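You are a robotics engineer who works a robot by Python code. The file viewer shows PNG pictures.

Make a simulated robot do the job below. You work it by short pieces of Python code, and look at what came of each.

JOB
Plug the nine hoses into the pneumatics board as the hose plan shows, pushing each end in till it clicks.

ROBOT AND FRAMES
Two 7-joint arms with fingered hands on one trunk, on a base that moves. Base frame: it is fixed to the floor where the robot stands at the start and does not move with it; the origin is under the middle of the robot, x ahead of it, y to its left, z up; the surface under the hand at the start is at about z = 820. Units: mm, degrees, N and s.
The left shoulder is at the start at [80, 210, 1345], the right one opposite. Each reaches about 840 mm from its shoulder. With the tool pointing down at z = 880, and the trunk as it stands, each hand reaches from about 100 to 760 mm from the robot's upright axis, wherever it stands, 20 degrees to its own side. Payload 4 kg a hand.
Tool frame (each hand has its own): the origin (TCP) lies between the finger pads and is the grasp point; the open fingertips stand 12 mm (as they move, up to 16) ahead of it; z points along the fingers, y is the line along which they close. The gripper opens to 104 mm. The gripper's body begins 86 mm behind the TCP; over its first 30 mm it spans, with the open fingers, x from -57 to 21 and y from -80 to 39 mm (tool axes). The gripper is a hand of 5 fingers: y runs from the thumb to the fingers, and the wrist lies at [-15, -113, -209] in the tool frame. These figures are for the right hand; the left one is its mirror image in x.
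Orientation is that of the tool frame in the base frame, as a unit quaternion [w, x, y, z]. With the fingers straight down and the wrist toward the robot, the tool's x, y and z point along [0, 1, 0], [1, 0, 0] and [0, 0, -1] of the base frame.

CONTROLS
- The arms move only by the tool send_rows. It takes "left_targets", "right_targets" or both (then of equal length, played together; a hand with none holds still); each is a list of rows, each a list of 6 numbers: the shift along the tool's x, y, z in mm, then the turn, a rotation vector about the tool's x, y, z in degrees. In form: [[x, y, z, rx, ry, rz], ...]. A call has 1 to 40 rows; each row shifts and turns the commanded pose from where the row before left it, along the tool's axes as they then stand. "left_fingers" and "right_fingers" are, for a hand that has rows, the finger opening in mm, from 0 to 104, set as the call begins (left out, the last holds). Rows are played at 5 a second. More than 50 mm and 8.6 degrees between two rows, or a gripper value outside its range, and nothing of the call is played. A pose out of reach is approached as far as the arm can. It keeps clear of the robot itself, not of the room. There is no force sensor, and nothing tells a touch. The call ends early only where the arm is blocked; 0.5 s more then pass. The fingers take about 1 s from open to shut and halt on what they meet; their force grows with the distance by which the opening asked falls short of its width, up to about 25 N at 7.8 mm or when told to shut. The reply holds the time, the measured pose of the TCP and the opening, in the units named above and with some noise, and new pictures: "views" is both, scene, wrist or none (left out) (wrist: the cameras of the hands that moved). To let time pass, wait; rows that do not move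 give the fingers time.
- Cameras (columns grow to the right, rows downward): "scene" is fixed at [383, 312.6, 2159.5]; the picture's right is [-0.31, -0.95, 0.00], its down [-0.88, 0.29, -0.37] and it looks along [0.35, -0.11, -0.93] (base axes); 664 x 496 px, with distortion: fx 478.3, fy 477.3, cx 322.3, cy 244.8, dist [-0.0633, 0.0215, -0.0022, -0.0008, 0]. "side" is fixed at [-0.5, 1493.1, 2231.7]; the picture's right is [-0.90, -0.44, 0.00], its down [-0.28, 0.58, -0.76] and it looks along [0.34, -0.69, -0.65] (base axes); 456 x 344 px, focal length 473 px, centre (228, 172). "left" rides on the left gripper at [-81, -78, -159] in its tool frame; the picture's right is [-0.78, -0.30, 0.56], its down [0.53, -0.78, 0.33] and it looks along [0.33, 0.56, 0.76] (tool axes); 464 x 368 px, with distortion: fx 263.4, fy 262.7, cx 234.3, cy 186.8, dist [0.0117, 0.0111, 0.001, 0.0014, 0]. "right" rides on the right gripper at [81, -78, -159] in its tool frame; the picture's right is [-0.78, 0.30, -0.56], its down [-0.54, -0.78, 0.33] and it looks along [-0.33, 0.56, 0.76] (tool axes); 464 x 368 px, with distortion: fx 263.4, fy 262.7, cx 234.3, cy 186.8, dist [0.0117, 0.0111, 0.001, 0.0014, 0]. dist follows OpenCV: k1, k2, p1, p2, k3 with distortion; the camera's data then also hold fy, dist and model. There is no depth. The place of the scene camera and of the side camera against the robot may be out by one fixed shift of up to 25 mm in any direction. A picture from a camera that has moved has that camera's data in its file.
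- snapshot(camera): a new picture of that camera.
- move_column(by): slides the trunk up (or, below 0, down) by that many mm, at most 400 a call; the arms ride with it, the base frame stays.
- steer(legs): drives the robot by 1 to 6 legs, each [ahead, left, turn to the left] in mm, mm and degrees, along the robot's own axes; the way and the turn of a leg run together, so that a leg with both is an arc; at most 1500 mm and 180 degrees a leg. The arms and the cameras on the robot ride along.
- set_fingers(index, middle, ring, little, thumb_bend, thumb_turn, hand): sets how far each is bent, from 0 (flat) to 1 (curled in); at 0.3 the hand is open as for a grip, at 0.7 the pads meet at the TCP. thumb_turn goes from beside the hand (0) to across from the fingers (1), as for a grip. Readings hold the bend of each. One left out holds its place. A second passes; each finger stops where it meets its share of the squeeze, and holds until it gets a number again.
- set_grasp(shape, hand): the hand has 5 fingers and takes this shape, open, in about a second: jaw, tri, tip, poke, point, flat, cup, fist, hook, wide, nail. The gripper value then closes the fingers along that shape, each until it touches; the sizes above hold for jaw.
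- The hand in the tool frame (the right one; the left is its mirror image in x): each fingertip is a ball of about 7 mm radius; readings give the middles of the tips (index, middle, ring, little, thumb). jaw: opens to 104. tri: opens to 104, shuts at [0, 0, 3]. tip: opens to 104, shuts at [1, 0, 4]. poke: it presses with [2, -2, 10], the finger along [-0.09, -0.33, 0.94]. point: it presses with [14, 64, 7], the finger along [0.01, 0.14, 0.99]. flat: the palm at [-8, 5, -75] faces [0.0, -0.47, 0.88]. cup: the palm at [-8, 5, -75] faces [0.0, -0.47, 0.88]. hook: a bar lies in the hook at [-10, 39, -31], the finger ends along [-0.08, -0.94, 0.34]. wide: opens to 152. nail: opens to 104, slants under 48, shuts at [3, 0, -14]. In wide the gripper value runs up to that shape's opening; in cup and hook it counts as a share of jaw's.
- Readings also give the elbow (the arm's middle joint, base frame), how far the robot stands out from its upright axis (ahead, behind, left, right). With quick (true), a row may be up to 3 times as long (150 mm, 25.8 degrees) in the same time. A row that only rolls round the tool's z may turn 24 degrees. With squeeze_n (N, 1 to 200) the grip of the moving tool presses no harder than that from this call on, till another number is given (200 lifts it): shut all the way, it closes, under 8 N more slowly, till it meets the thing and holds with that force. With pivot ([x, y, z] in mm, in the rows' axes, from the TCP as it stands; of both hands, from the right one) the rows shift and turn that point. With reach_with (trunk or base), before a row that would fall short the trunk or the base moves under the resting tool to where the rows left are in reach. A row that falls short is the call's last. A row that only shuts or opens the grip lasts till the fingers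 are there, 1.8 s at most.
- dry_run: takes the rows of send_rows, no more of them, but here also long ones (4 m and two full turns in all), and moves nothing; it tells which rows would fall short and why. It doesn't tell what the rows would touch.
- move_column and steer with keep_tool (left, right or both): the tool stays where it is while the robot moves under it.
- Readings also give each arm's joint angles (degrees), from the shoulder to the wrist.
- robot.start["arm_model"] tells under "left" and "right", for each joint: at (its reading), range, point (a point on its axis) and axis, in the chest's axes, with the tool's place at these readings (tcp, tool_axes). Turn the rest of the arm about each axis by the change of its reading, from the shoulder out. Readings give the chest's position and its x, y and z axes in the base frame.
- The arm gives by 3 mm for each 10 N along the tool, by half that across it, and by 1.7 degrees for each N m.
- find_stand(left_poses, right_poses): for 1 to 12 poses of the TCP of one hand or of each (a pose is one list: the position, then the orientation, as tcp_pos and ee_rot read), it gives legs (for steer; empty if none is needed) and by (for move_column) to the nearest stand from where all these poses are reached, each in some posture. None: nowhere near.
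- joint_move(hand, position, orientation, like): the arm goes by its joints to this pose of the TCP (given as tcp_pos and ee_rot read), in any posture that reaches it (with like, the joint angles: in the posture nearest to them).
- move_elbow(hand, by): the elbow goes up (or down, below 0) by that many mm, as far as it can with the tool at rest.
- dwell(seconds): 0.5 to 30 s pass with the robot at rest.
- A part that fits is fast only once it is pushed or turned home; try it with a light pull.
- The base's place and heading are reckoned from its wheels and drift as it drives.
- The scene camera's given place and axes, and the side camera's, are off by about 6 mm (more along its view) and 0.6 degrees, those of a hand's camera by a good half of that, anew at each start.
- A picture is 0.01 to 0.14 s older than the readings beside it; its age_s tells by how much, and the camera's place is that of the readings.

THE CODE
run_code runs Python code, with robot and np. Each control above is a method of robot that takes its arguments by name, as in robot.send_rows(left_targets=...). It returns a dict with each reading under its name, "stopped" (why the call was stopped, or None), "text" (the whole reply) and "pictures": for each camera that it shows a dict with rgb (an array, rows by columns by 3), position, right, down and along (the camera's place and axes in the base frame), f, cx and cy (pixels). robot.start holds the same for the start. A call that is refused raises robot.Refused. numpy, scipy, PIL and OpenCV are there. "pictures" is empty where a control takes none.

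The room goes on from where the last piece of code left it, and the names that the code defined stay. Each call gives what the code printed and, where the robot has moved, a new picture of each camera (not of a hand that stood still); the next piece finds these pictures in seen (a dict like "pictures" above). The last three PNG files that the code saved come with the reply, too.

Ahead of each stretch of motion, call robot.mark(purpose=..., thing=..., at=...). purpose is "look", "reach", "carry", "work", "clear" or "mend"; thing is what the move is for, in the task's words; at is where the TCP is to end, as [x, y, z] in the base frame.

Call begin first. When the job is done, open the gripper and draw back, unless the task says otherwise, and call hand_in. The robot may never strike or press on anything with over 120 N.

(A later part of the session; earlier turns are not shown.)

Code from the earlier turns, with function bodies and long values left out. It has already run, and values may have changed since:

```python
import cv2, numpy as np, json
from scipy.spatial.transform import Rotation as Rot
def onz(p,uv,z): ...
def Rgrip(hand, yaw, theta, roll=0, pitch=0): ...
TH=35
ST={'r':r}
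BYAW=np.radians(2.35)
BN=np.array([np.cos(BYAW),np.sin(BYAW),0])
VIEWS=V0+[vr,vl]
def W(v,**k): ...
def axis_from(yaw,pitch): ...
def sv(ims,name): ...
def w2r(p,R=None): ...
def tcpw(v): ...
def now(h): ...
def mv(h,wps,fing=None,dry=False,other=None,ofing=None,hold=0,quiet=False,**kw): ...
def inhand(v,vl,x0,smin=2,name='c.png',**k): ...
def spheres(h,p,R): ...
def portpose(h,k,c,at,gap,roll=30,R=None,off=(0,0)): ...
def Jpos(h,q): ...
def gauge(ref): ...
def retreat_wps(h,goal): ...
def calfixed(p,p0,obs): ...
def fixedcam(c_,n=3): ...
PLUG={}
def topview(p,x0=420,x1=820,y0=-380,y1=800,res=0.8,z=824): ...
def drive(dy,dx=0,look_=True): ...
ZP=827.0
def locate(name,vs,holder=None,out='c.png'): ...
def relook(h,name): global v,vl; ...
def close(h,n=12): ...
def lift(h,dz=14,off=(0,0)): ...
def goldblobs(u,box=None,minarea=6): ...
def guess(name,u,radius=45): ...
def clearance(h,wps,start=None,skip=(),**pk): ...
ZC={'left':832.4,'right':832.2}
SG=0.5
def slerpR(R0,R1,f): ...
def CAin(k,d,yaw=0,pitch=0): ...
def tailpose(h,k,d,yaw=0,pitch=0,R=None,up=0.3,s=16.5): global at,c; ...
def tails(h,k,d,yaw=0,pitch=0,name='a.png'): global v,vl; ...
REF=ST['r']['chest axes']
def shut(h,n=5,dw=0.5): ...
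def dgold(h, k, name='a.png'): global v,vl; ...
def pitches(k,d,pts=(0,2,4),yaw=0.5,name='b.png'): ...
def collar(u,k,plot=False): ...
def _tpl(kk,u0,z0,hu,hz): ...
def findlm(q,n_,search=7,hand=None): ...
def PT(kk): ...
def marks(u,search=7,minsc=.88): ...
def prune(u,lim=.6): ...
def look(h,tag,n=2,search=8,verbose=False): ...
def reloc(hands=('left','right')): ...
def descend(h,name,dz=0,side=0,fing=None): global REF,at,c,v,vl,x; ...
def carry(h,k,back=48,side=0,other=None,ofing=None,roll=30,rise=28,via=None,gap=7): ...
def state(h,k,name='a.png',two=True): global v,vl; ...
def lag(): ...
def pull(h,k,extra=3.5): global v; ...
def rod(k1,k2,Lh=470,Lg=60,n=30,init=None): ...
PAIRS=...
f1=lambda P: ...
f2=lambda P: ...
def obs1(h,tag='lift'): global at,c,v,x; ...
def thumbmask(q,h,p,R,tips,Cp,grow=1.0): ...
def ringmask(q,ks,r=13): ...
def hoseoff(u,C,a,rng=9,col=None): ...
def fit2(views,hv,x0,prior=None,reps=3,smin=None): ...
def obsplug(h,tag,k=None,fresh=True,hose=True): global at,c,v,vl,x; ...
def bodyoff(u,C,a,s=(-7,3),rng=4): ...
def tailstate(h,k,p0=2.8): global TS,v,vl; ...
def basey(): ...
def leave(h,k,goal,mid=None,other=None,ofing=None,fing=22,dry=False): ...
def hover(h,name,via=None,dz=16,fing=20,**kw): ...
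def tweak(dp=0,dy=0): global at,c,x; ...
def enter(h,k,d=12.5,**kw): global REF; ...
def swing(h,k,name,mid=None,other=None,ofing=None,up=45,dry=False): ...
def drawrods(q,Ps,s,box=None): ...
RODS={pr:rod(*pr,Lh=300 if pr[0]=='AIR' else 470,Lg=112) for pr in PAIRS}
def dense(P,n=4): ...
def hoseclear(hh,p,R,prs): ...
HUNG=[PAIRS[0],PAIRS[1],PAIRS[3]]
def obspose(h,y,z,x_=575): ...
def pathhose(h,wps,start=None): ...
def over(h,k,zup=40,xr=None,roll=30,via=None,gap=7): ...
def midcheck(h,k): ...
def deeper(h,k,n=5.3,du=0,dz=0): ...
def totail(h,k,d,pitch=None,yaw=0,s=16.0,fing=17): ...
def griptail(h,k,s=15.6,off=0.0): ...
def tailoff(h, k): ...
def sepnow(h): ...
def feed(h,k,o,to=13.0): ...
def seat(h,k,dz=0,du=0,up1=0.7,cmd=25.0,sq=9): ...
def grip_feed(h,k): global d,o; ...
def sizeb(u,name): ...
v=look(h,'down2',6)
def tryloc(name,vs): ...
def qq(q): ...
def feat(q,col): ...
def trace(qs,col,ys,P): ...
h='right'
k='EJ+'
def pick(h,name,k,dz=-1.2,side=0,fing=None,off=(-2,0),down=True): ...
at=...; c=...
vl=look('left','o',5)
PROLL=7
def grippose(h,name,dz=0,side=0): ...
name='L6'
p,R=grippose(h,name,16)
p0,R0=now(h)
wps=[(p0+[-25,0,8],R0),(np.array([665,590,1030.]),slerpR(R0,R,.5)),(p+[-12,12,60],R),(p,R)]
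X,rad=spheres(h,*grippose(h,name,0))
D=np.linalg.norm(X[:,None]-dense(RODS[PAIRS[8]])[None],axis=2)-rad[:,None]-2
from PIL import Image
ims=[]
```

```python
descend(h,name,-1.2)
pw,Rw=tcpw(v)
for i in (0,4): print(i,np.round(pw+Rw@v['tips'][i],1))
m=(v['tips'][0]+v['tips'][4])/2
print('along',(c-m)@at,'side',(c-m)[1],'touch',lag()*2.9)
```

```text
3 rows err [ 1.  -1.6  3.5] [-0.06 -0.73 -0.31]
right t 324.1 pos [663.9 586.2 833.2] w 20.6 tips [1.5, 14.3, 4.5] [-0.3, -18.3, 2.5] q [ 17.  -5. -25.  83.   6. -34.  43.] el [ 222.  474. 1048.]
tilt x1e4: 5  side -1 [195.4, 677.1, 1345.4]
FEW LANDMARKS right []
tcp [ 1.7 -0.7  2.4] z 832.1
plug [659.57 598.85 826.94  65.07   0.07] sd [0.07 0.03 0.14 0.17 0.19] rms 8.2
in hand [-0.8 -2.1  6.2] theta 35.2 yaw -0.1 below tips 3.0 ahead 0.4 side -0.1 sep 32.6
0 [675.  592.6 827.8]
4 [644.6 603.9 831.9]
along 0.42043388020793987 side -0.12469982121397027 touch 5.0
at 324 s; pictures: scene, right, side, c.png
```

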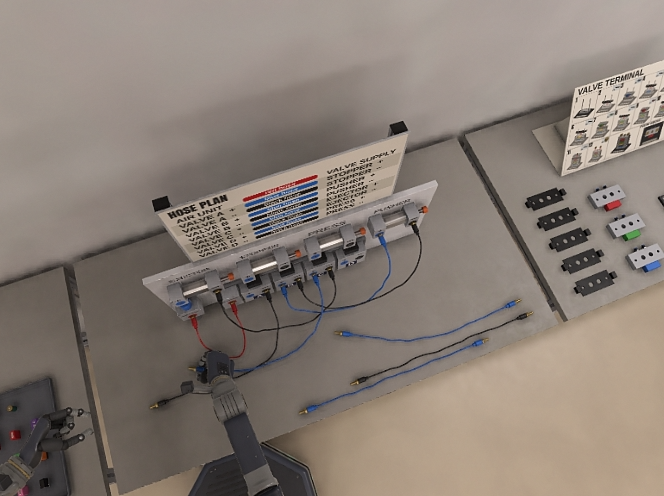

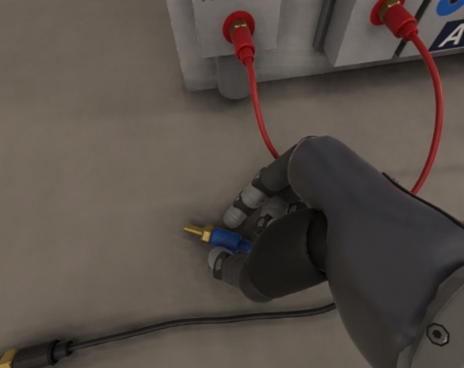

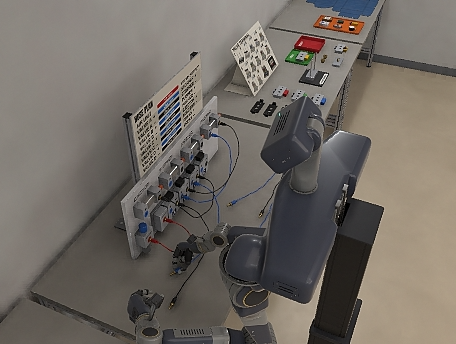

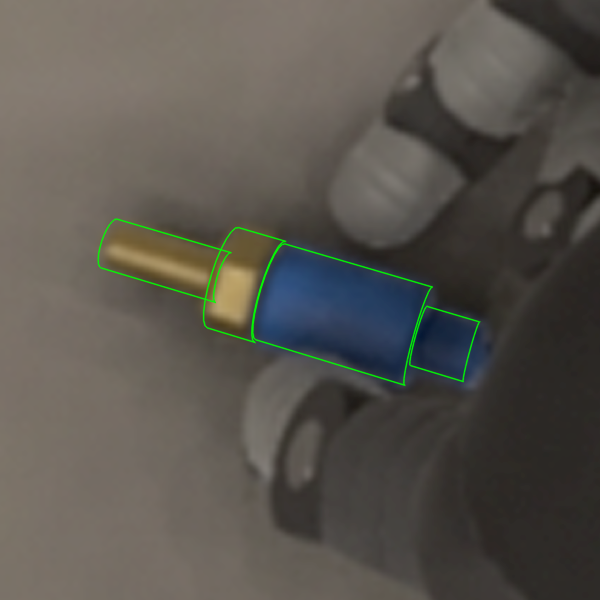

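```python
for u in VIEWS:
    if u.get('tag') in('down','lift'):
        pw,Rw=tcpw(u);T=[pw+Rw@u['tips'][i] for i in(0,4)]
        print(u['tag'],u['hand'],u.get('t'),np.round(pw,1),'idx z %.1f thumb z %.1f'%(T[0][2],T[1][2]),'sep %.1f'%np.linalg.norm(T[0]-T[1]),np.round(u['tips'][0],1),np.round(u['tips'][4],1))
```

```text
down left 64.4 [674.6 243.3 832.6] idx z 829.1 thumb z 830.6 sep 34.9 [-0.2 16.7  4.4] [ -0.4 -18.2   2.8]
down left 70.1 [671.5 224.1 833. ] idx z 830.2 thumb z 830.8 sep 36.1 [-1.2 18.2  4.3] [ -1.7 -17.9   3.9]
down left 75.3 [675.4 218.4 832.9] idx z 829.2 thumb z 831.7 sep 35.9 [-0.2 17.8  4.6] [ -1.2 -18.    2.3]
down left 103.5 [714.5 127.1 832.8] idx z 830.3 thumb z 830.8 sep 28.9 [-1.8 13.8  4.3] [ -0.6 -15.    2.8]
lift left 105.7 [711.1 127.  846. ] idx z 843.5 thumb z 843.6 sep 24.8 [-0.7 12.8  3.6] [ -1.1 -12.    3.7]
down left 121.1 [ 760.8 -108.1  831.9] idx z 828.5 thumb z 829.3 sep 35.5 [-0.9 17.   4.9] [ -0.5 -18.5   3.4]
lift left 123.4 [ 758.7 -105.   846.1] idx z 843.4 thumb z 844.7 sep 26.0 [-0.8 12.9  4. ] [ -1.1 -13.    2.4]
lift left 123.4 [ 758.7 -105.   846.1] idx z 843.4 thumb z 844.7 sep 26.0 [-0.8 12.9  4. ] [ -1.1 -13.    2.4]
down right 144.3 [702.2 594.3 832.9] idx z 830.6 thumb z 830.6 sep 34.7 [ 0.9 16.7  3.4] [  0.1 -18.    2.8]
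lift right 146.8 [700.2 594.5 845.1] idx z 841.4 thumb z 843.2 sep 25.6 [ 1.6 10.4  5.6] [  0.4 -15.    2.6]
down right 162.4 [654.9 677.4 832.9] idx z 829.2 thumb z 831.0 sep 35.0 [ 0.2 17.4  4.6] [  1.  -17.6   3.1]
lift right 164.7 [654.  673.4 844.1] idx z 841.8 thumb z 841.9 sep 24.7 [ 1.6 13.4  3.8] [  0.2 -11.2   2.9]
down left 187.1 [624.3 216.  832.6] idx z 829.5 thumb z 831.0 sep 30.5 [-0.5 14.8  4.2] [ -1.6 -15.7   3. ]
lift left 189.4 [621.7 218.1 844. ] idx z 841.1 thumb z 841.1 sep 26.0 [-0.6 13.6  4. ] [  0.5 -12.4   3.2]
down right 214.9 [590.3 397.3 832. ] idx z 828.5 thumb z 829.3 sep 31.8 [-0.1 16.1  4.2] [  0.1 -15.7   3.3]
lift right 217.2 [589.8 398.9 844.4] idx z 842.1 thumb z 842.0 sep 25.6 [ 1.5 11.1  3.9] [  0.1 -14.4   3. ]
down left 239.0 [577.2 351.2 833.7] idx z 830.7 thumb z 832.5 sep 33.2 [-0.3 15.7  3.8] [ -1.6 -17.4   2.5]
lift left 242.2 [578.2 353.4 844.6] idx z 840.6 thumb z 842.4 sep 22.8 [-1.  11.7  5.6] [ -1.3 -11.    3.6]
down left 267.1 [ 600.9 -114.3  833.3] idx z 829.9 thumb z 831.6 sep 32.8 [-0.1 15.6  4.2] [ -1.2 -17.2   3. ]
lift left 269.6 [ 598.7 -112.4  845.3] idx z 842.2 thumb z 843.5 sep 24.8 [-0.7 13.4  4.2] [ -1.4 -11.4   3.2]
down right 292.2 [540.  176.5 832.6] idx z 830.0 thumb z 830.0 sep 30.5 [ 0.6 14.7  3.6] [  0.4 -15.8   3.5]
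lift right 294.4 [541.3 174.8 845.8] idx z 843.4 thumb z 843.8 sep 23.9 [ 1.2 11.5  3.8] [  0.1 -12.3   2.5]
down right 310.2 [520.5 485.  833.6] idx z 831.1 thumb z 831.9 sep 33.8 [ 0.7 16.3  3.6] [  1.7 -17.5   3.1]
lift right 312.5 [520.8 487.1 844.9] idx z 842.7 thumb z 843.3 sep 24.7 [ 0.6 11.5  3.2] [  0.8 -13.2   2.5]
down right 324.1 [660.8 595.  832.1] idx z 827.8 thumb z 831.9 sep 32.7 [ 1.5 14.3  4.5] [ -0.3 -18.3   2.5]
at 324 s; pictures: none, as the robot has not moved
```

```python
PROLL=3.5
p0,R0=now(h);pw,Rw=tcpw(v)
Ti=p0+R0@v['tips'][0]
R1=Rgrip(h,PLUG[name][3],TH,PROLL)
p1=Ti-R1@v['tips'][0]+[0,0,-0.3]
print(np.round(p1-p0,2),np.round(np.degrees(Rot.from_matrix(R1@R0.T).as_rotvec()),1))
mv(h,[(p1,R1)],ease=False,vdeg=4);gauge(REF)
v=look(h,'down');x,c,at=inhand(v,None,np.r_[PLUG[name],0],smin=None,prior=lambda x:np.array([(x[2]-ZP)/.15,x[4]/.2]))
pw,Rw=tcpw(v)
for i in (0,4): print(i,np.round(pw+Rw@v['tips'][i],1))
ok=pick(h,name,k,off=(-2,1),down=False);print(ok)
```

```text
[-0.18  0.03 -0.97] [-1.4 -2.4  0.3]
1 rows err [-1.3  0.5  1.7] [0.36 0.25 0.2 ]
right t 324.8 pos [663.2 587.7 832.9] w 21.5 tips [0.4, 16.0, 3.5] [-0.3, -18.3, 2.5] q [ 16.  -6. -25.  83.   5. -31.  43.] el [ 219.  473. 1048.]
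tilt x1e4: 9  side -2 [194.9, 677.3, 1345.3]
FEW LANDMARKS right []
plug [660.19 597.95 827.11  65.13   0.08] sd [0.08 0.03 0.14 0.18 0.19] rms 8.0
in hand [-1.5 -0.7  6.6] theta 35.1 yaw 0.3 below tips 3.9 ahead 0.8 side 0.5 sep 34.3
0 [675.4 590.7 829.7]
4 [643.8 603.9 832.3]
height 833.1 touch 9.0
right t 326.1 pos [664.  586.2 832.9] w 7.4 tips [0.9, 11.6, 4.1] [-0.2, -12.9, 3.4] q [ 16.  -6. -25.  83.   5. -31.  43.] el [ 219.  473. 1048.]
[0.66, 0.96, 0.98, 0.99, 0.67, 1.0]
3 rows err [-2.2  1.  -4.7] [-0.04  0.66  0.13]
right t 327.1 pos [659.9 588.3 842.2] w 8.1 tips [0.7, 11.6, 4.1] [-0.2, -12.9, 3.4] q [ 16.  -7. -25.  86.   4. -34.  43.] el [ 210.  476. 1050.]
FEW LANDMARKS right []
plug [656.01 600.43 838.22  66.44  -0.19] sd [0.14 0.05 0.28 0.29 0.35] rms 6.7
in hand [-0.5 -1.2  5.8] theta 35.2 yaw -1.0 below tips 2.1 ahead 0.6 side -0.6 sep 24.5
True
at 327 s; pictures: scene, right, side, c.png
```

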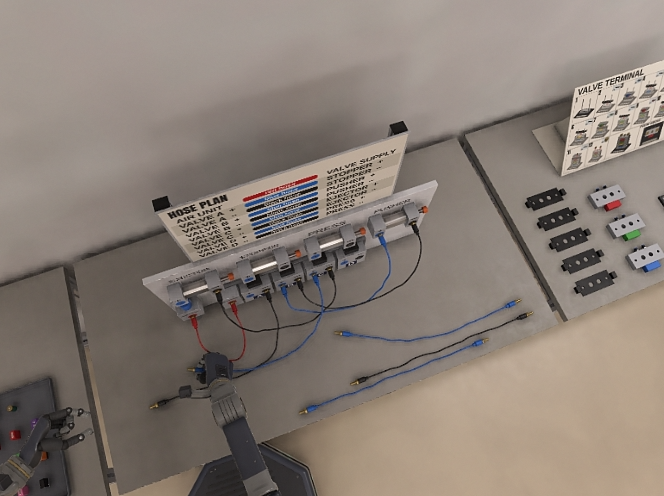

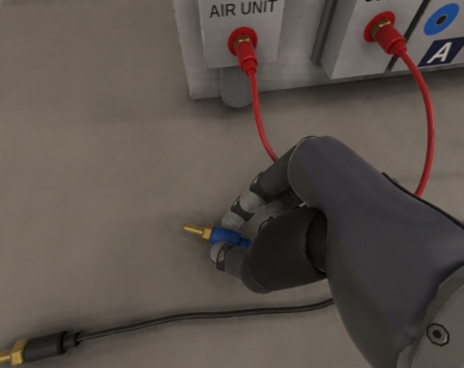

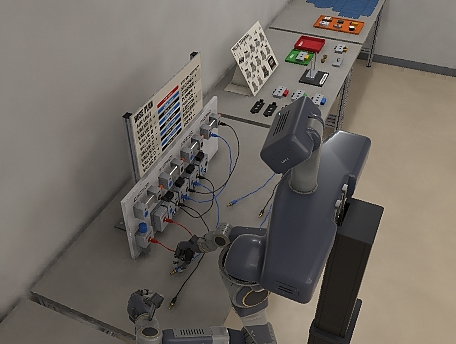

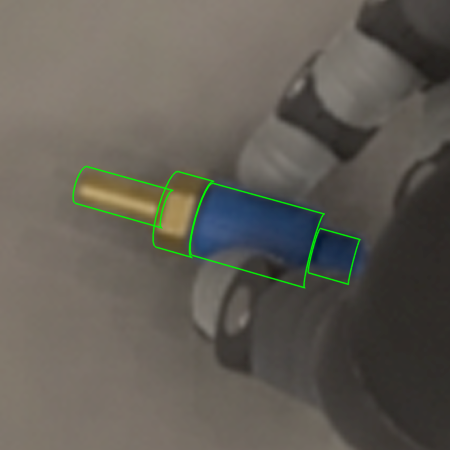

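```python
c_s,at_s=c.copy(),at.copy()
obsplug(h,'lift2',hose=True)
print(x, len(v['obs']),len(vl['obs']))
print(ST['r']['right_bend'],sepnow(h))
```

```text
FEW LANDMARKS right []
body only: yaw 64.0 pitch -1.2 | hose line: score 0.02 offset -8.6 slope -0.44
in hand [-0.2 -1.5  5. ] theta 36.2 yaw -0.7 below tips 1.3 ahead 0.4 side -0.9 sep 24.5 sd [0.1 0.1 0.2 0.3 0.7]
[655.71361303 600.34326235 839.05187742  66.20520888  -1.17423864] 0 11
[0.65, 0.98, 0.99, 1.0, 0.67, 1.0] 24.526516263016237
at 327 s; pictures: c.png
```

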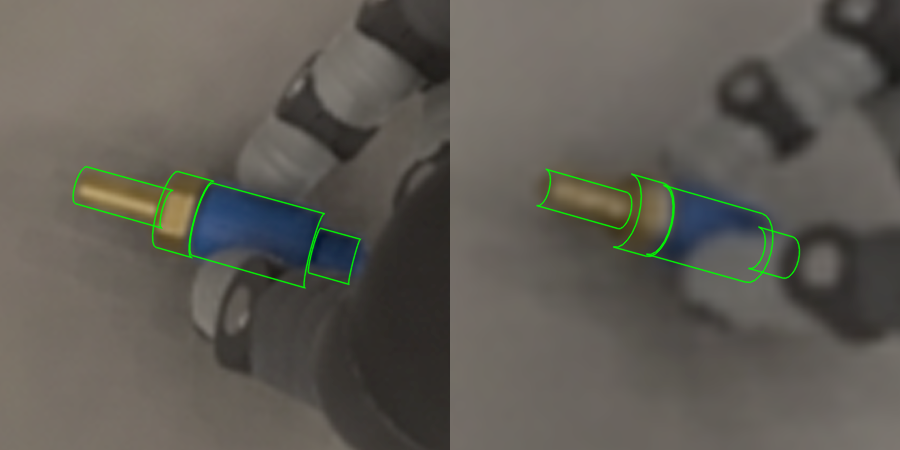

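```python
p0,R0=now(h)
mv(h,[(p0+[-5,3,14],R0)],vmm=6,ease=False,hold=1,squeeze_n=10,fing=0)
print(sepnow(h))
if sepnow(h)>21: obsplug(h,'lift2',hose=False)
```

```text
3 rows err [0.3 1.3 0.5] [ 0.02  0.   -0.04]
right t 328.2 pos [655.7 593.7 857.6] w 5.5 tips [1.5, 11.7, 4.3] [-0.2, -13.2, 2.9] q [ 16.  -8. -26.  89.   2. -36.  44.] el [ 210.  474. 1049.]
24.997199843182436
body only: yaw 65.7 pitch -1.5 | hose line: score 0.02 offset -0.9 slope 0.16
in hand [-0.8 -1.7  5.6] theta 36.5 yaw -2.5 below tips 2.5 ahead 0.1 side -1.0 sep 24.9 sd [0.1 0.  0.2 0.3 0.7]
at 328 s; pictures: scene, right, side, c.png
```

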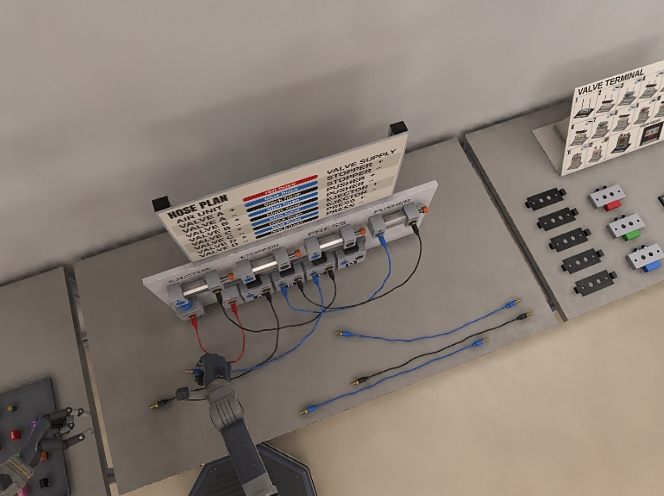

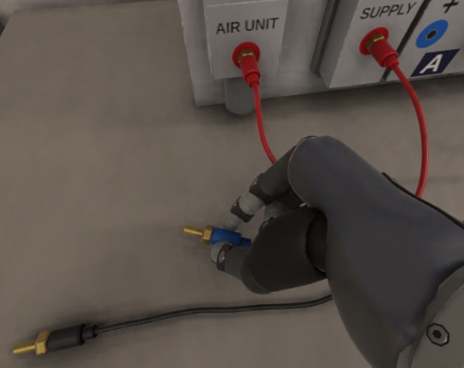

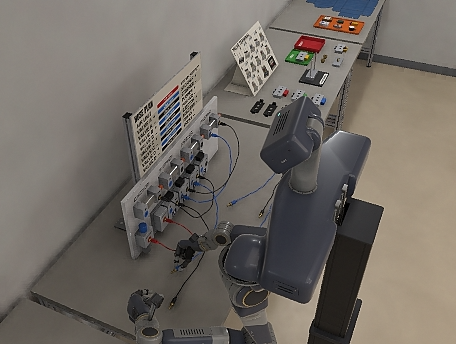

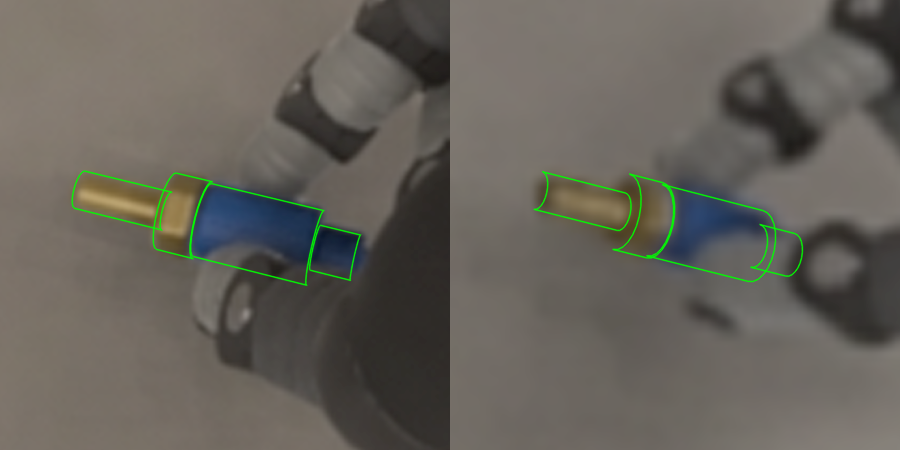

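```python
p,R=portpose(h,k,c,at,7,30);p0,R0=now(h);print(p0,p,np.degrees(BYAW))
wps=[(p0+[-8,2,35],slerpR(R0,R,.1)),(np.array([655,585,965.]),slerpR(R0,R,.5)),(p-BN*55+[0,0,2],slerpR(R0,R,.9)),(p-BN*18,R),(p,R)]
pathhose(h,wps);clearance(h,wps);d=mv(h,wps,dry=True)
print(HUNG,PAIRS)
```

```text
[652.94613919 599.7337983  856.5513501 ] [ 747.29582798  560.27264518 1039.19148437] 2.241820099834182
right hose clearance along path [-2, 16, 35, 47, 56, 69, 78, 80, 77, 68, 56, 52]
clear: board (31.8, 11, 4) table 33 other hand 192 plugs (49.1, 'EJ-', 11, 2)
12 rows: every row is in reach
[('B+', 'PU+'), ('B-', 'PU-'), ('C-', 'EJ-'), ('AIR', 'SUP')] [('B+', 'PU+'), ('B-', 'PU-'), ('C+', 'EJ+'), ('C-', 'EJ-'), ('A+', 'ST+'), ('A-', 'ST-'), ('D+', 'PR+'), ('D-', 'PR-'), ('AIR', 'SUP')]
at 328 s; pictures: scene, side
```

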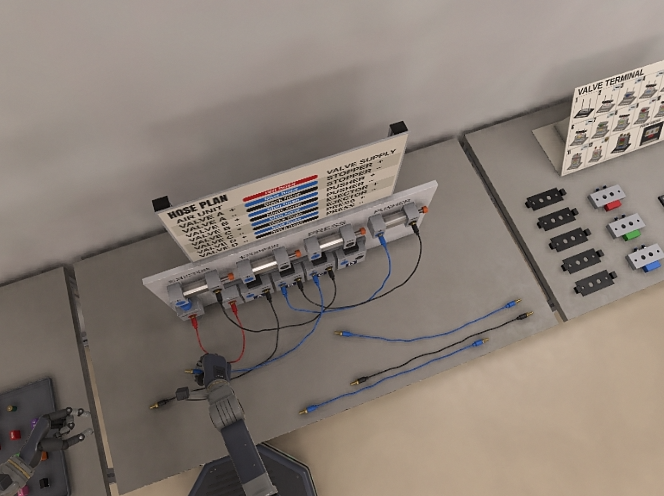

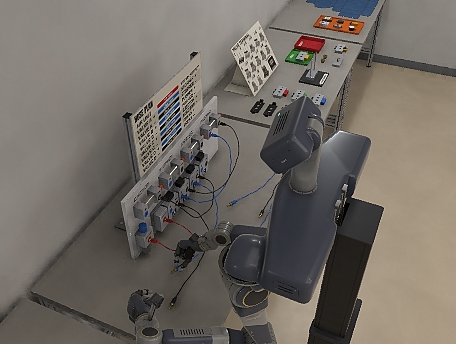

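```python
mv(h,wps,vmm=26,vdeg=7.5)
print(sepnow(h))
if sepnow(h)>21: obsplug(h,'pre',k)
```

```text
14 rows err [-1.3 -0.6  0.3] [-0.17 -0.28 -0.26]
right t 331.5 pos [ 748.8  549.1 1039.5] w 0.0 tips [8.0, 2.3, 3.8] [0.2, -4.6, 3.6] q [  10.   31.  -39.   95.   -4. -100.  137.] el [ 407.  427. 1077.]
10.41585330157832
at 331 s; pictures: scene, right, side
```

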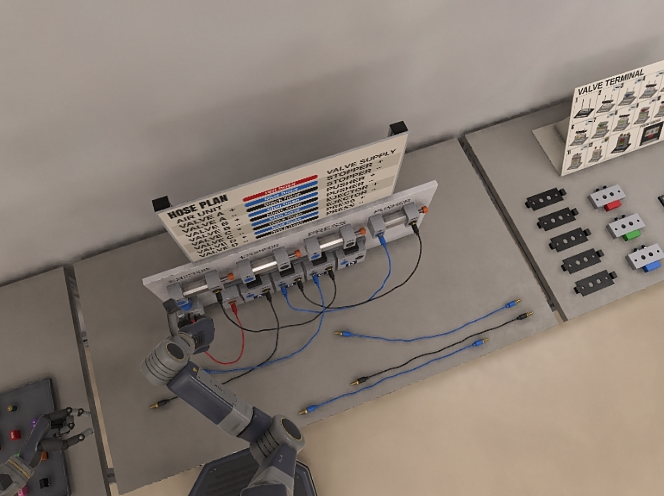

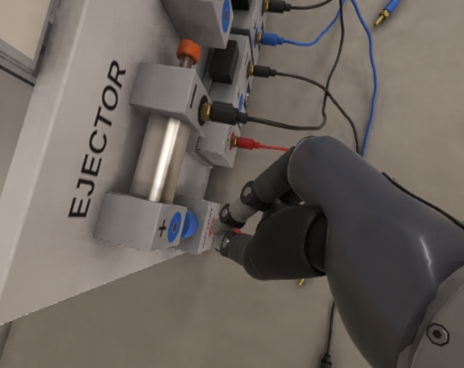

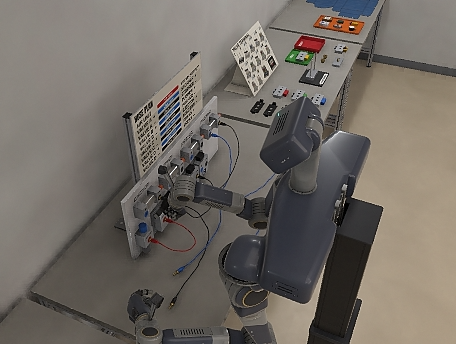

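```python
seen_t=set()
for u in VIEWS:
    key=(u['hand'],u.get('t'))
    if key in seen_t: continue
    seen_t.add(key)
    T=u['tips'];sep=np.linalg.norm(T[0]-T[4])
    if u.get('t',0)<64 or (sep<28 and u.get('tag') in('lift','pre','lift2')):
        if u.get('tag','').endswith(' o') or u.get('tag')=='o': continue
        print(u.get('tag'),u['hand'],u.get('t'),'sep %.1f'%sep,np.round(T[0],1),np.round(T[4],1),np.round(T[1],0))
print(list(VIEWS[-1].keys()))
```

```text
Traceback (most recent call last):
  File "code202", line 6, in <module>
    T=u['tips'];sep=np.linalg.norm(T[0]-T[4])
      ~^^^^^^^^
KeyError: 'tips'
at 331 s; pictures: none, as the robot has not moved
```

```python
seen_t=set()
for u in VIEWS:
    if 'tips' not in u: continue
    key=(u['hand'],u.get('t'))
    if key in seen_t: continue
    seen_t.add(key)
    T=u['tips'];sep=np.linalg.norm(T[0]-T[4])
    if u.get('tag','').endswith(' o') or u.get('tag')=='o': continue
    if u.get('t',0)<64 or (sep<28 and u.get('tag') in('lift','pre','lift2')):
        print(u.get('tag'),u['hand'],u.get('t'),'sep %.1f'%sep,np.round(T[0],1),np.round(T[4],1),np.round(T[1],0))
print(list(VIEWS[-1].keys()))
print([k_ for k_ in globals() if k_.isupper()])
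```

```text
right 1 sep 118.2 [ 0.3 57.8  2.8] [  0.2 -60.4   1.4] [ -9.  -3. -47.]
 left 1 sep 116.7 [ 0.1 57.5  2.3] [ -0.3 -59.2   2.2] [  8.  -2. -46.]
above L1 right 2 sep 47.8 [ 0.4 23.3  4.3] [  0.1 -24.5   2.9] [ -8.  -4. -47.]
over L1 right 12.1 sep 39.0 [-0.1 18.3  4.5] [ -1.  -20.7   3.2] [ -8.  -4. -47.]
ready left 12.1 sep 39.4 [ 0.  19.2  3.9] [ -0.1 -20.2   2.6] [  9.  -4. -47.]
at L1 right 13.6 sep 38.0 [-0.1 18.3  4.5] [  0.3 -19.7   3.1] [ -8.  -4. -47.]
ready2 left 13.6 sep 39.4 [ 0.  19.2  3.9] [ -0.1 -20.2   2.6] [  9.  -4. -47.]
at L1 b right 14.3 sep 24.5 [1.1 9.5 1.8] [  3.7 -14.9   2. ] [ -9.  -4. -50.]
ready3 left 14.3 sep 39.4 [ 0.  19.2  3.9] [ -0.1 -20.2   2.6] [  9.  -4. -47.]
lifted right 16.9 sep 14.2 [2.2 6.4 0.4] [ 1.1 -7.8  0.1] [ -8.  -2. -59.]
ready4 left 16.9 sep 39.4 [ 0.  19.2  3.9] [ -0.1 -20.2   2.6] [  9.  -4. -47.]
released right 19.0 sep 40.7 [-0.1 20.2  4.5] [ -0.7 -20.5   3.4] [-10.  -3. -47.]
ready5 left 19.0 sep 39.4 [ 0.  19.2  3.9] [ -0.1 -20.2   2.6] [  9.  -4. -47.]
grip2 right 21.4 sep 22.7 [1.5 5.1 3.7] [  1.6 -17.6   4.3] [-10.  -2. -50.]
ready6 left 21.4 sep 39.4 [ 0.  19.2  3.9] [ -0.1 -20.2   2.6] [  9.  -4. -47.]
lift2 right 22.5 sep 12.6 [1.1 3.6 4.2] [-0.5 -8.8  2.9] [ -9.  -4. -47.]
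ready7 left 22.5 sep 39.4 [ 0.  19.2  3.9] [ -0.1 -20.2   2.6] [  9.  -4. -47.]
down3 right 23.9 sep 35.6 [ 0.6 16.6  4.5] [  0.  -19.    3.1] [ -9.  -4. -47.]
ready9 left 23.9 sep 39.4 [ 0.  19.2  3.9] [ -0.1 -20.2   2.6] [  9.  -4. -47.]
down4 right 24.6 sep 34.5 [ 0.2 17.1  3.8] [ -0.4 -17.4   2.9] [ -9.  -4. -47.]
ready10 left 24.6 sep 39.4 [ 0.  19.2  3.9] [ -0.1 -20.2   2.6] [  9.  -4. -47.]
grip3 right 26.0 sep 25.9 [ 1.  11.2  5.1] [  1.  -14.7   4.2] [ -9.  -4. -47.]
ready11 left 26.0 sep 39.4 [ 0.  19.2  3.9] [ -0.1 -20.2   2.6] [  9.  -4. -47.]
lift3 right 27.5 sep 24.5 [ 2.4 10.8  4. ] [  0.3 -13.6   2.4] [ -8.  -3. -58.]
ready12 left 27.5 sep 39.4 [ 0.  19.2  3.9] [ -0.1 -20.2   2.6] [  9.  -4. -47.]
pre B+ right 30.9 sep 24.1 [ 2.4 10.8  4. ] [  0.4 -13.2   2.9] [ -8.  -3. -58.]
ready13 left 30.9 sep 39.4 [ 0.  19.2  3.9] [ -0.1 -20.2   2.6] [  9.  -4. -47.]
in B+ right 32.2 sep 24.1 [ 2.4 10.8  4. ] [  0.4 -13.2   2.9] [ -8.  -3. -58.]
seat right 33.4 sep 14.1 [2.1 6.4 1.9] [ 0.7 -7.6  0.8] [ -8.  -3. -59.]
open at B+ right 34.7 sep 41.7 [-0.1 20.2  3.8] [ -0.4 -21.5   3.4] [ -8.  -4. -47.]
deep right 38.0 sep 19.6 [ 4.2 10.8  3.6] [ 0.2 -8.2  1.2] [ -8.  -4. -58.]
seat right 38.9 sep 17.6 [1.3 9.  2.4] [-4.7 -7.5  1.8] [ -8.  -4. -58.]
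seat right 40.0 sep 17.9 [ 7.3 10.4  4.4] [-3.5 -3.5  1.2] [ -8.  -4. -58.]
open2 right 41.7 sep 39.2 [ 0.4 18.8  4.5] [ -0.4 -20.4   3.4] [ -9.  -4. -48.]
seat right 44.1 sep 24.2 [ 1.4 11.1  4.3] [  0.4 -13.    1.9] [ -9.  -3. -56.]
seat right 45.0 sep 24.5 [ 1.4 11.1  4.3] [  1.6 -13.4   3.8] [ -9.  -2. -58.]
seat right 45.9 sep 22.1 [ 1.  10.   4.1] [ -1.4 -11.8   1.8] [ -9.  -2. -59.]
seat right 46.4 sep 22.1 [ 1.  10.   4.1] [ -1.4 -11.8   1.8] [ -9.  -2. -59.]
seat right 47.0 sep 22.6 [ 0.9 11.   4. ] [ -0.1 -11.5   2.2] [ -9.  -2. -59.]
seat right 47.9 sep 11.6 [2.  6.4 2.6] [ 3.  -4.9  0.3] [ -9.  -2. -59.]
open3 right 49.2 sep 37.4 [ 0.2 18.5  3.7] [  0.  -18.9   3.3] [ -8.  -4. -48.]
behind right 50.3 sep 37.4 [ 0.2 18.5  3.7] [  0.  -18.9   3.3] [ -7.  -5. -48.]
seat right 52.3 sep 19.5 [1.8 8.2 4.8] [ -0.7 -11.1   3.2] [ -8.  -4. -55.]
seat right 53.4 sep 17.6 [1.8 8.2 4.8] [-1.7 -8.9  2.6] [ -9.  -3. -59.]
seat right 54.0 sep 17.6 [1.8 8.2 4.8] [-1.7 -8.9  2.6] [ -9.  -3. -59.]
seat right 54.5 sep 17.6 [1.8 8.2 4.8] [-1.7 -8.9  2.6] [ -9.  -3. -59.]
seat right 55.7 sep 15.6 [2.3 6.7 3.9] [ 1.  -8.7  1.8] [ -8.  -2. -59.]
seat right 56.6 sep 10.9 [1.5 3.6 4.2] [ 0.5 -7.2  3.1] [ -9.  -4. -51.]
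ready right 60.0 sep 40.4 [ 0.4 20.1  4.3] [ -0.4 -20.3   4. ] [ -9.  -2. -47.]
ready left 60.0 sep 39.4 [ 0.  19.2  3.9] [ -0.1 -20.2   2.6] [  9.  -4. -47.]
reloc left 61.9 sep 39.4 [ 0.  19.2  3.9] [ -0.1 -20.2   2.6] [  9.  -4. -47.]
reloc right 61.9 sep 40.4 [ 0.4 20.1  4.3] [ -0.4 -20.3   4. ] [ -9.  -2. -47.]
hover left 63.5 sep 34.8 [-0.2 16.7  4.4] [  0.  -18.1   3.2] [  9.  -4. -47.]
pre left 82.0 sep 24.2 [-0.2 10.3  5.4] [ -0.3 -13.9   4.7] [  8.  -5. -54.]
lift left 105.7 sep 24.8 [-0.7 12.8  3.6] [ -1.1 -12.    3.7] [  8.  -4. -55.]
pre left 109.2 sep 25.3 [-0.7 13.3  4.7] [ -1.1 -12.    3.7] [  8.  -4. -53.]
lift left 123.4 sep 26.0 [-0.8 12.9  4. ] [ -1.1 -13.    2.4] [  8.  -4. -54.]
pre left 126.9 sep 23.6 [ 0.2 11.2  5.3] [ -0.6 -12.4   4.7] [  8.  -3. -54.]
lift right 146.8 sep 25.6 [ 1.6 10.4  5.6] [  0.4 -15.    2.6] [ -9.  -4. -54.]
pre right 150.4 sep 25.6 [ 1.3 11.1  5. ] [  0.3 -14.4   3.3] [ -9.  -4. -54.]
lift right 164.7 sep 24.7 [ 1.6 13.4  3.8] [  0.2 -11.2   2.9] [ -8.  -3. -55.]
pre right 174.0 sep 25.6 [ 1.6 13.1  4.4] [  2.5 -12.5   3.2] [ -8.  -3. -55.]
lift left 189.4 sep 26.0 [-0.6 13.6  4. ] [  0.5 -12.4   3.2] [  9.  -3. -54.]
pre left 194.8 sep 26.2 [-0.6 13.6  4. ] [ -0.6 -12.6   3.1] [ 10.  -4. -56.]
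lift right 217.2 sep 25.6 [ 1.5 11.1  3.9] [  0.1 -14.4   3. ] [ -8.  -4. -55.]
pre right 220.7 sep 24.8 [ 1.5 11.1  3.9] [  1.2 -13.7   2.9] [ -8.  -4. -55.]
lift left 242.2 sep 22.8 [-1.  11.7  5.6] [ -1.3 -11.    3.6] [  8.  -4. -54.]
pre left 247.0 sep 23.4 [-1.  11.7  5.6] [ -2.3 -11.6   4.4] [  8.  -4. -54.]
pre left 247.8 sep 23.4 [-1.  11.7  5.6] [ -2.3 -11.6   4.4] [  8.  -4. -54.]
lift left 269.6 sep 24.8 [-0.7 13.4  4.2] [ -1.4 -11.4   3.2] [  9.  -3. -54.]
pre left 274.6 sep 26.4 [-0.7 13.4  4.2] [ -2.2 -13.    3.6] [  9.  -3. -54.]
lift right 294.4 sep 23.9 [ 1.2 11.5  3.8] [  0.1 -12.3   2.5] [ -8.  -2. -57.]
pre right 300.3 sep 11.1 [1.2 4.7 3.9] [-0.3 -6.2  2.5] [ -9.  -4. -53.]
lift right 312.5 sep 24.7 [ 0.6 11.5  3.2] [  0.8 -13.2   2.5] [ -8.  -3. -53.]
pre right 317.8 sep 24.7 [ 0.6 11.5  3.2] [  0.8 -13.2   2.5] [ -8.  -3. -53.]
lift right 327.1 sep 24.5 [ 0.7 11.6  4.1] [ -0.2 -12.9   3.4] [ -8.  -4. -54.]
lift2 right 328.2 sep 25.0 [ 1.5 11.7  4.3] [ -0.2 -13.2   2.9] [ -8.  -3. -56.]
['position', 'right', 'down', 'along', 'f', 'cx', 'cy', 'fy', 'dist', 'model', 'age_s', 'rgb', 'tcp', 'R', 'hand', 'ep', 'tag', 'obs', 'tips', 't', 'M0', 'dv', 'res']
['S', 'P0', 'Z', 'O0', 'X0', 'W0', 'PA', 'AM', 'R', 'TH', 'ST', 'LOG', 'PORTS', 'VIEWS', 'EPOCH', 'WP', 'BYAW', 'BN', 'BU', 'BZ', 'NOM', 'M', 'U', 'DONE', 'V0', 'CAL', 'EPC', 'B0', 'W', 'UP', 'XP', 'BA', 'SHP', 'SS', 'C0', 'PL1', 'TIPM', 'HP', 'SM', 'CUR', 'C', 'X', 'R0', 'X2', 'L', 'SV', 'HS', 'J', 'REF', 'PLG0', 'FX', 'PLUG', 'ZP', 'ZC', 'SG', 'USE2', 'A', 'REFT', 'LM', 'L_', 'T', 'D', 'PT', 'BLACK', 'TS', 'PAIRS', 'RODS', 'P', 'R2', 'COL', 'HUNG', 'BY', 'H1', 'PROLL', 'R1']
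at 331 s; pictures: none, as the robot has not moved
```

```python
vl=look('left','o',4)
q=W(vl)
for cen,pts in goldblobs(vl): print(np.round(cen,1),np.round(onz(q,cen,ZP),1))
sv([cv2.resize(vl['rgb'],None,fx=2,fy=2,interpolation=cv2.INTER_CUBIC)],'a.png')
sv([topview(q,540,760,420,760,.5)],'b.png')
```

```text
[366.4 161. ] [880.8 195.9 827. ]
[424.2 231.6] [636.1 197.3 827. ]
[291.1 240.7] [659.1 609.  827. ]
[240.8 284. ] [602.5 735.4 827. ]
[444.6 320.4] [465.4 355.3 827. ]
at 334 s; pictures: a.png, b.png
```

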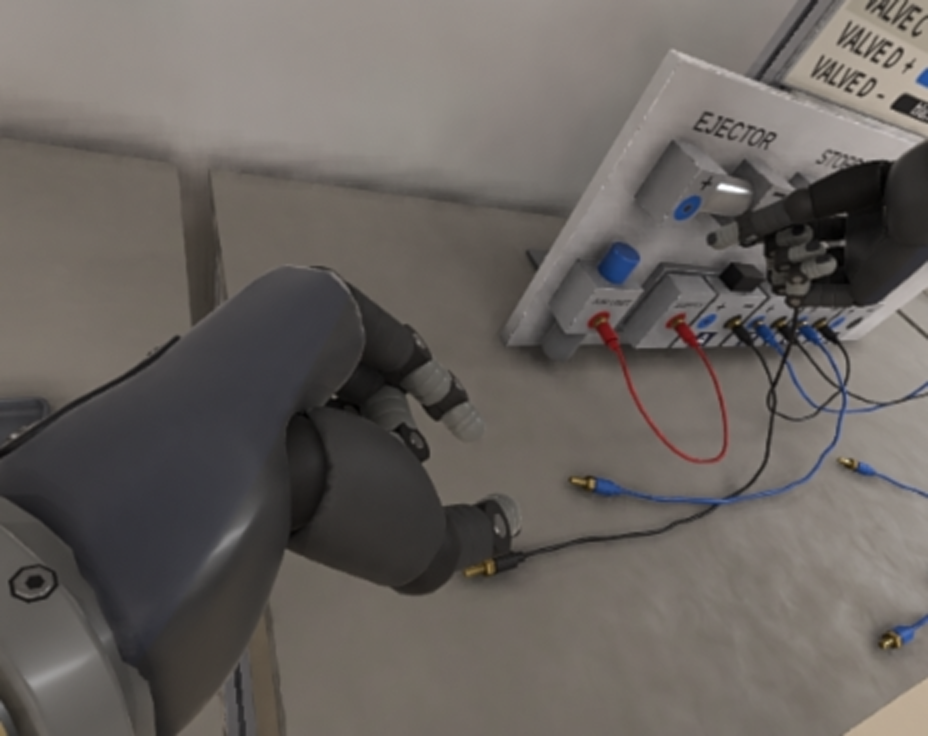

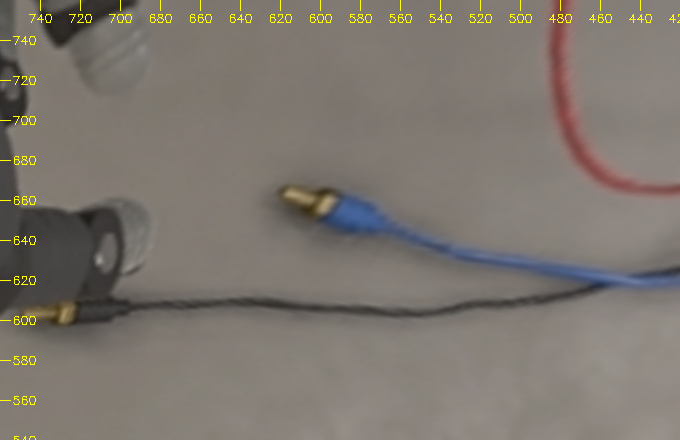

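```python
PLUG['L6']=np.array([652.,591,827,70]);x=locate('L6',[vl],out='a.png')
PROLL=3
def grippose(h,name,dz=0,side=0):
    C=PLUG[name];R=Rgrip(h,C[3],TH,PROLL);a=axis_from(C[3],0);m=np.array([0,-0.6+side,3.8])
    p=C[:3]-SG*a-R@m;p[2]=ZC[h]+dz-(0.5 if PROLL else 0)
    return p,R
p,R=grippose(h,name,16);p0,R0=now(h)
wps=[(p0-BN*12,R0),(np.array([662,585,1025.]),slerpR(R0,R,.45)),(p+[-12,12,60],R),(p,R)]
pathhose(h,wps);clearance(h,wps);d=mv(h,wps,dry=True)
```

```text
plug [652.45 591.06 827.    70.66  -0.02] sd [0.14 0.21 0.15 0.66 0.2 ] rms 6.3
L6 moved by [ 0.5  0.1 -0.   0.7]
right hose clearance along path [56, 64, 74, 85, 92, 95, 93, 89, 82, 64, 41, 12, -7, -5]
clear: board (40.5, 0, 4) table 17 other hand 204 plugs (53.0, 'EJ-', 0, 2)
14 rows: every row is in reach
at 336 s; pictures: scene, side, a.png
```

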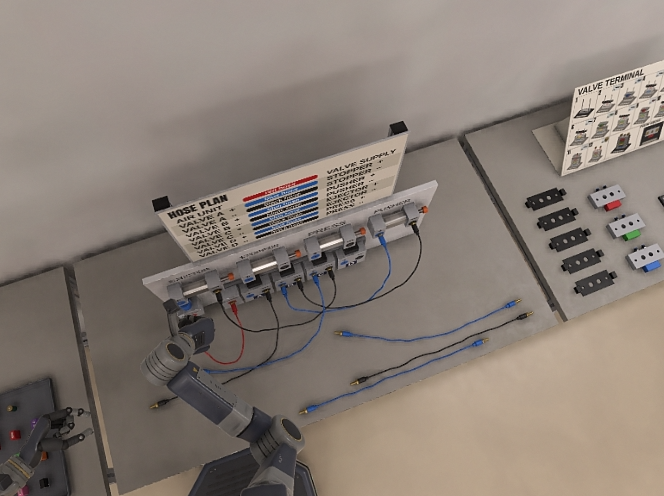

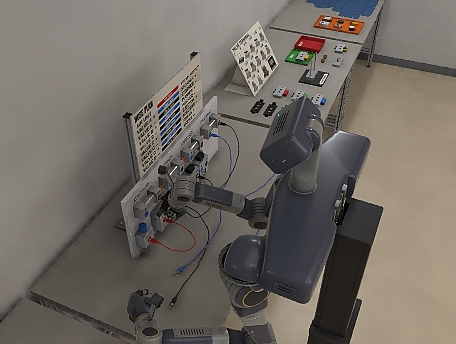

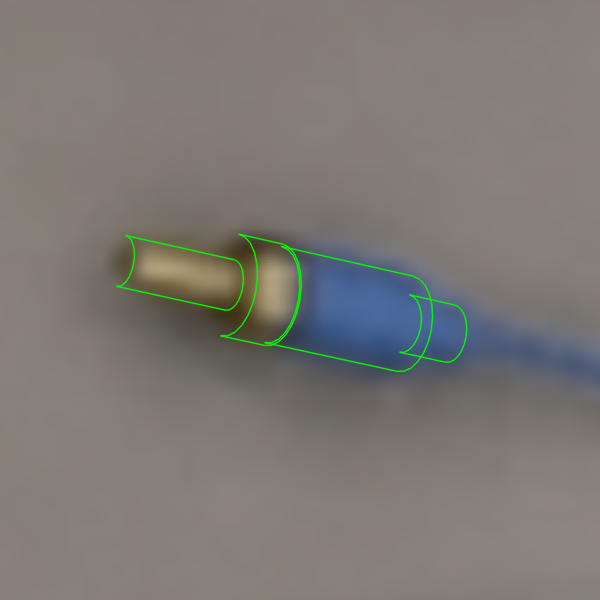

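```python
robot.mark(purpose='mend',thing='blue hose end that fell, for EJECTOR +',at=[float(t) for t in w2r(grippose(h,name)[0])])
mv(h,wps,fing=19,squeeze_n=5)
relook(h,name)
```

```text
14 rows err [-1.1  0.2 -0.6] [0.35 0.28 0.31]
right t 338.8 pos [654.9 580.8 847.1] w 21.1 tips [0.7, 15.9, 3.8] [0.0, -18.2, 3.4] q [ 26.  -8. -28.  87.  17. -36.  24.] el [ 214.  484. 1047.]
FEW LANDMARKS right ['mAIR']
plug [652.71 591.78 827.    70.7    0.03] sd [0.09 0.04 0.15 0.23 0.19] rms 7.3
L6 moved by [0.3 0.7 0.  0. ]
at 339 s; pictures: scene, right, side, c.png
```

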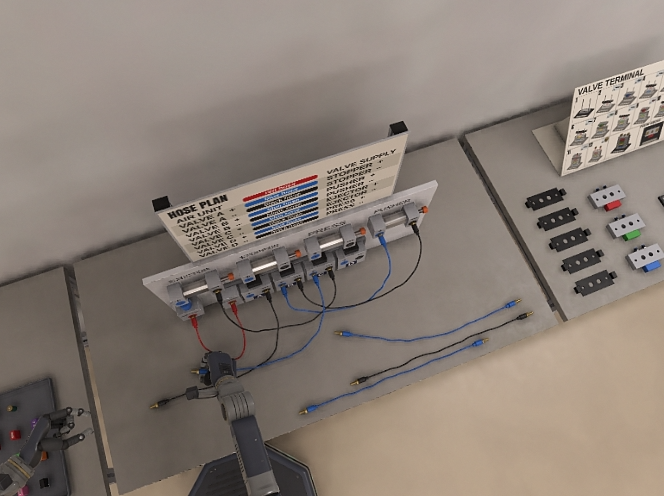

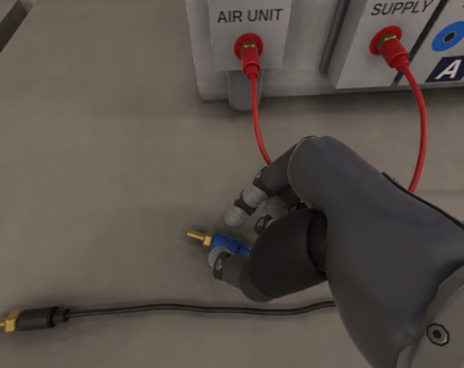

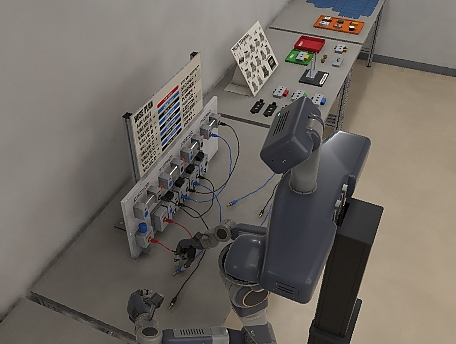

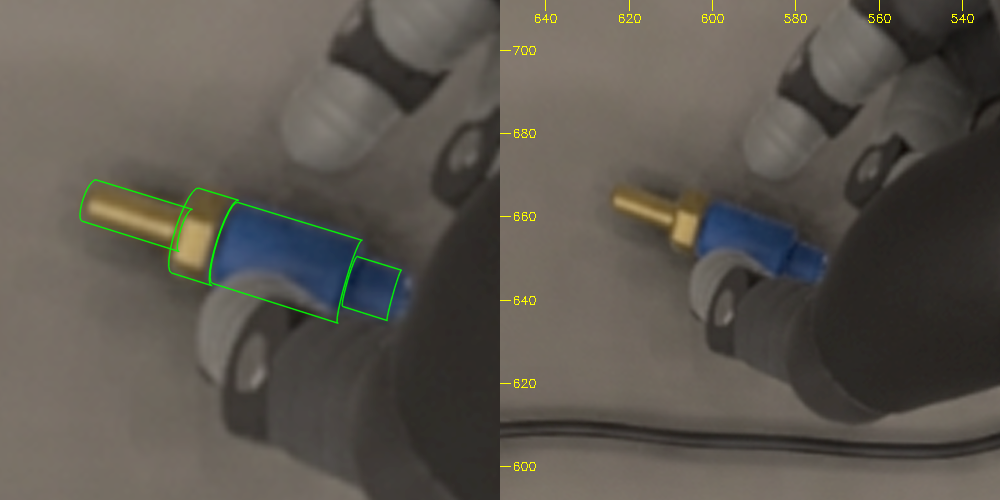

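```python
ok=pick(h,name,k,off=(-3,1));print(ok)
if ok:
    c_s,at_s=c.copy(),at.copy();obsplug(h,'lift2',hose=False)
```

```text
3 rows err [-1.8  1.7  2.1] [-0.   -0.29  0.34]
right t 339.7 pos [654.5 583.  832.6] w 21.1 tips [0.7, 15.9, 3.8] [0.0, -18.2, 3.4] q [ 25.  -8. -28.  84.  18. -32.  23.] el [ 213.  486. 1053.]
tilt x1e4: 5  side -1 [196.7, 677.9, 1344.8]
FEW LANDMARKS right []
tcp [-0.9  1.8  2.2] z 832.7
plug [652.87 592.78 827.07  70.97  -0.01] sd [0.07 0.03 0.14 0.17 0.19] rms 8.3
in hand [-1.4  0.8  5.9] theta 35.1 yaw -0.1 below tips 2.9 ahead -0.1 side 2.0 sep 34.1
height 832.7 touch 5.0
right t 341.0 pos [654.6 582.8 832.5] w 9.8 tips [0.7, 10.3, 3.8] [-0.2, -13.4, 2.6] q [ 25.  -8. -28.  84.  17. -32.  23.] el [ 213.  486. 1053.]
[0.66, 0.96, 0.98, 0.99, 0.65, 1.0]
3 rows err [-1.1 -0.  -0.4] [ 0.14  0.24 -0.01]
right t 342.0 pos [650.5 583.9 846.1] w 7.2 tips [0.8, 11.5, 4.9] [0.3, -14.6, 2.8] q [ 25.  -9. -28.  87.  16. -35.  24.] el [ 206.  486. 1051.]
FEW LANDMARKS right []
plug [646.59 594.01 840.34  73.9   -0.26] sd [0.16 0.05 0.28 0.33 0.35] rms 7.3
in hand [-0.7 -1.4  5.6] theta 35.4 yaw -3.0 below tips 2.1 ahead -0.0 side 0.1 sep 26.1
True
FEW LANDMARKS right []
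body only: yaw 71.5 pitch -1.0 | hose line: score 0.02 offset 3.0 slope 0.36
in hand [-1.1 -0.9  6.6] theta 36.2 yaw -2.7 below tips 3.2 ahead 0.2 side 0.7 sep 26.1 sd [0.1 0.1 0.2 0.3 0.7]
at 342 s; pictures: scene, right, side, c.png
```

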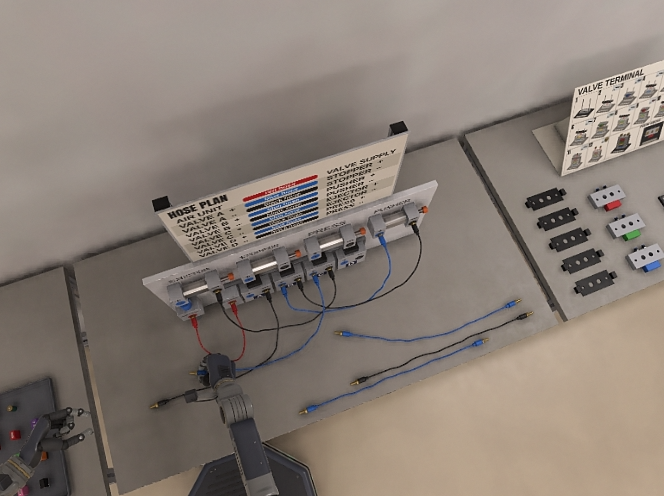

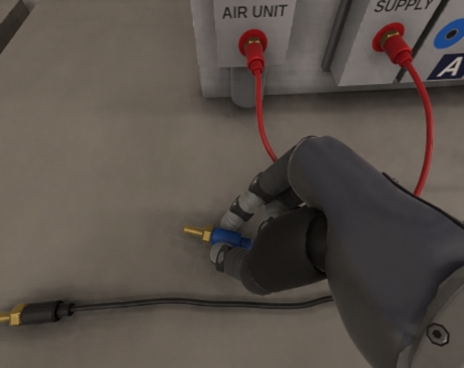

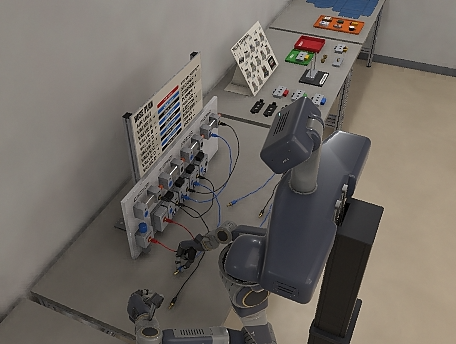

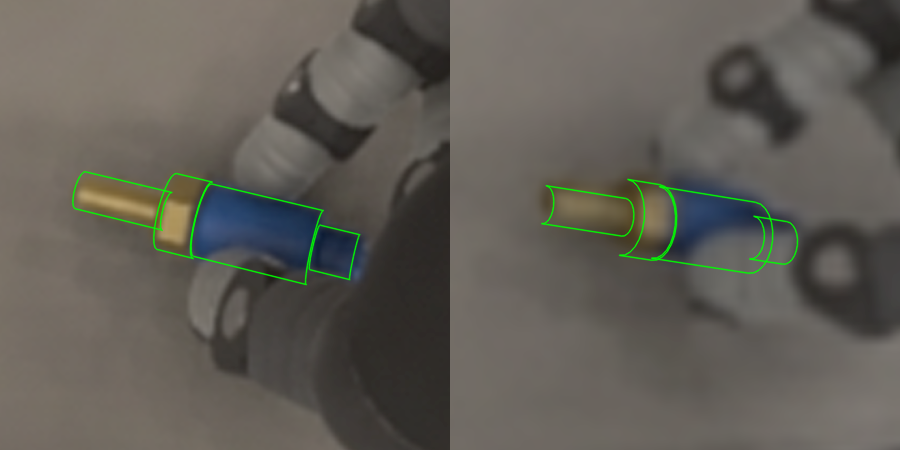

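```python
c,at=(c+c_s)/2,(at+at_s)/np.linalg.norm(at+at_s)
Pr=RODS[('AIR','SUP')] if isinstance(RODS,dict) else None
if Pr is not None: print('red apex',np.round(Pr[Pr[:,0].argmin()],0),'lowest',np.round(Pr[Pr[:,2].argmin()],0))
p,R=portpose(h,k,c,at,6,30);p0,R0=now(h)
wps=[(p0+[-12,0,35],slerpR(R0,R,.08)),(np.array([628,578,965.]),slerpR(R0,R,.42)),(p-BN*68+[0,0,-6],slerpR(R0,R,.85)),(p-BN*18,R),(p,R)]
pathhose(h,wps);cl=clearance(h,wps);d=mv(h,wps,dry=True)
if 'every row' in d['text'] and cl>3:
    mv(h,wps,vmm=26,vdeg=7.5);print(sepnow(h))
    if sepnow(h)>21: obsplug(h,'pre',k)
```

```text
red apex [643. 508. 874.] lowest [643. 508. 874.]
right hose clearance along path [-1, 11, 36, 53, 69, 84, 90, 88, 82, 75, 65, 56, 52]
clear: board (30.8, 12, 4) table 22 other hand 206 plugs (49.1, 'EJ-', 12, 2)
13 rows: every row is in reach
14 rows err [-0.5 -0.5  0.9] [-0.08  0.02 -0.22]
right t 345.4 pos [ 750.5  549.5 1040.8] w 0.0 tips [1.8, 2.9, 4.0] [0.3, -7.7, 3.5] q [  18.   36.  -51.   94.    4. -101.  143.] el [ 421.  397. 1096.]
10.717275773255068
at 345 s; pictures: scene, right, side
```

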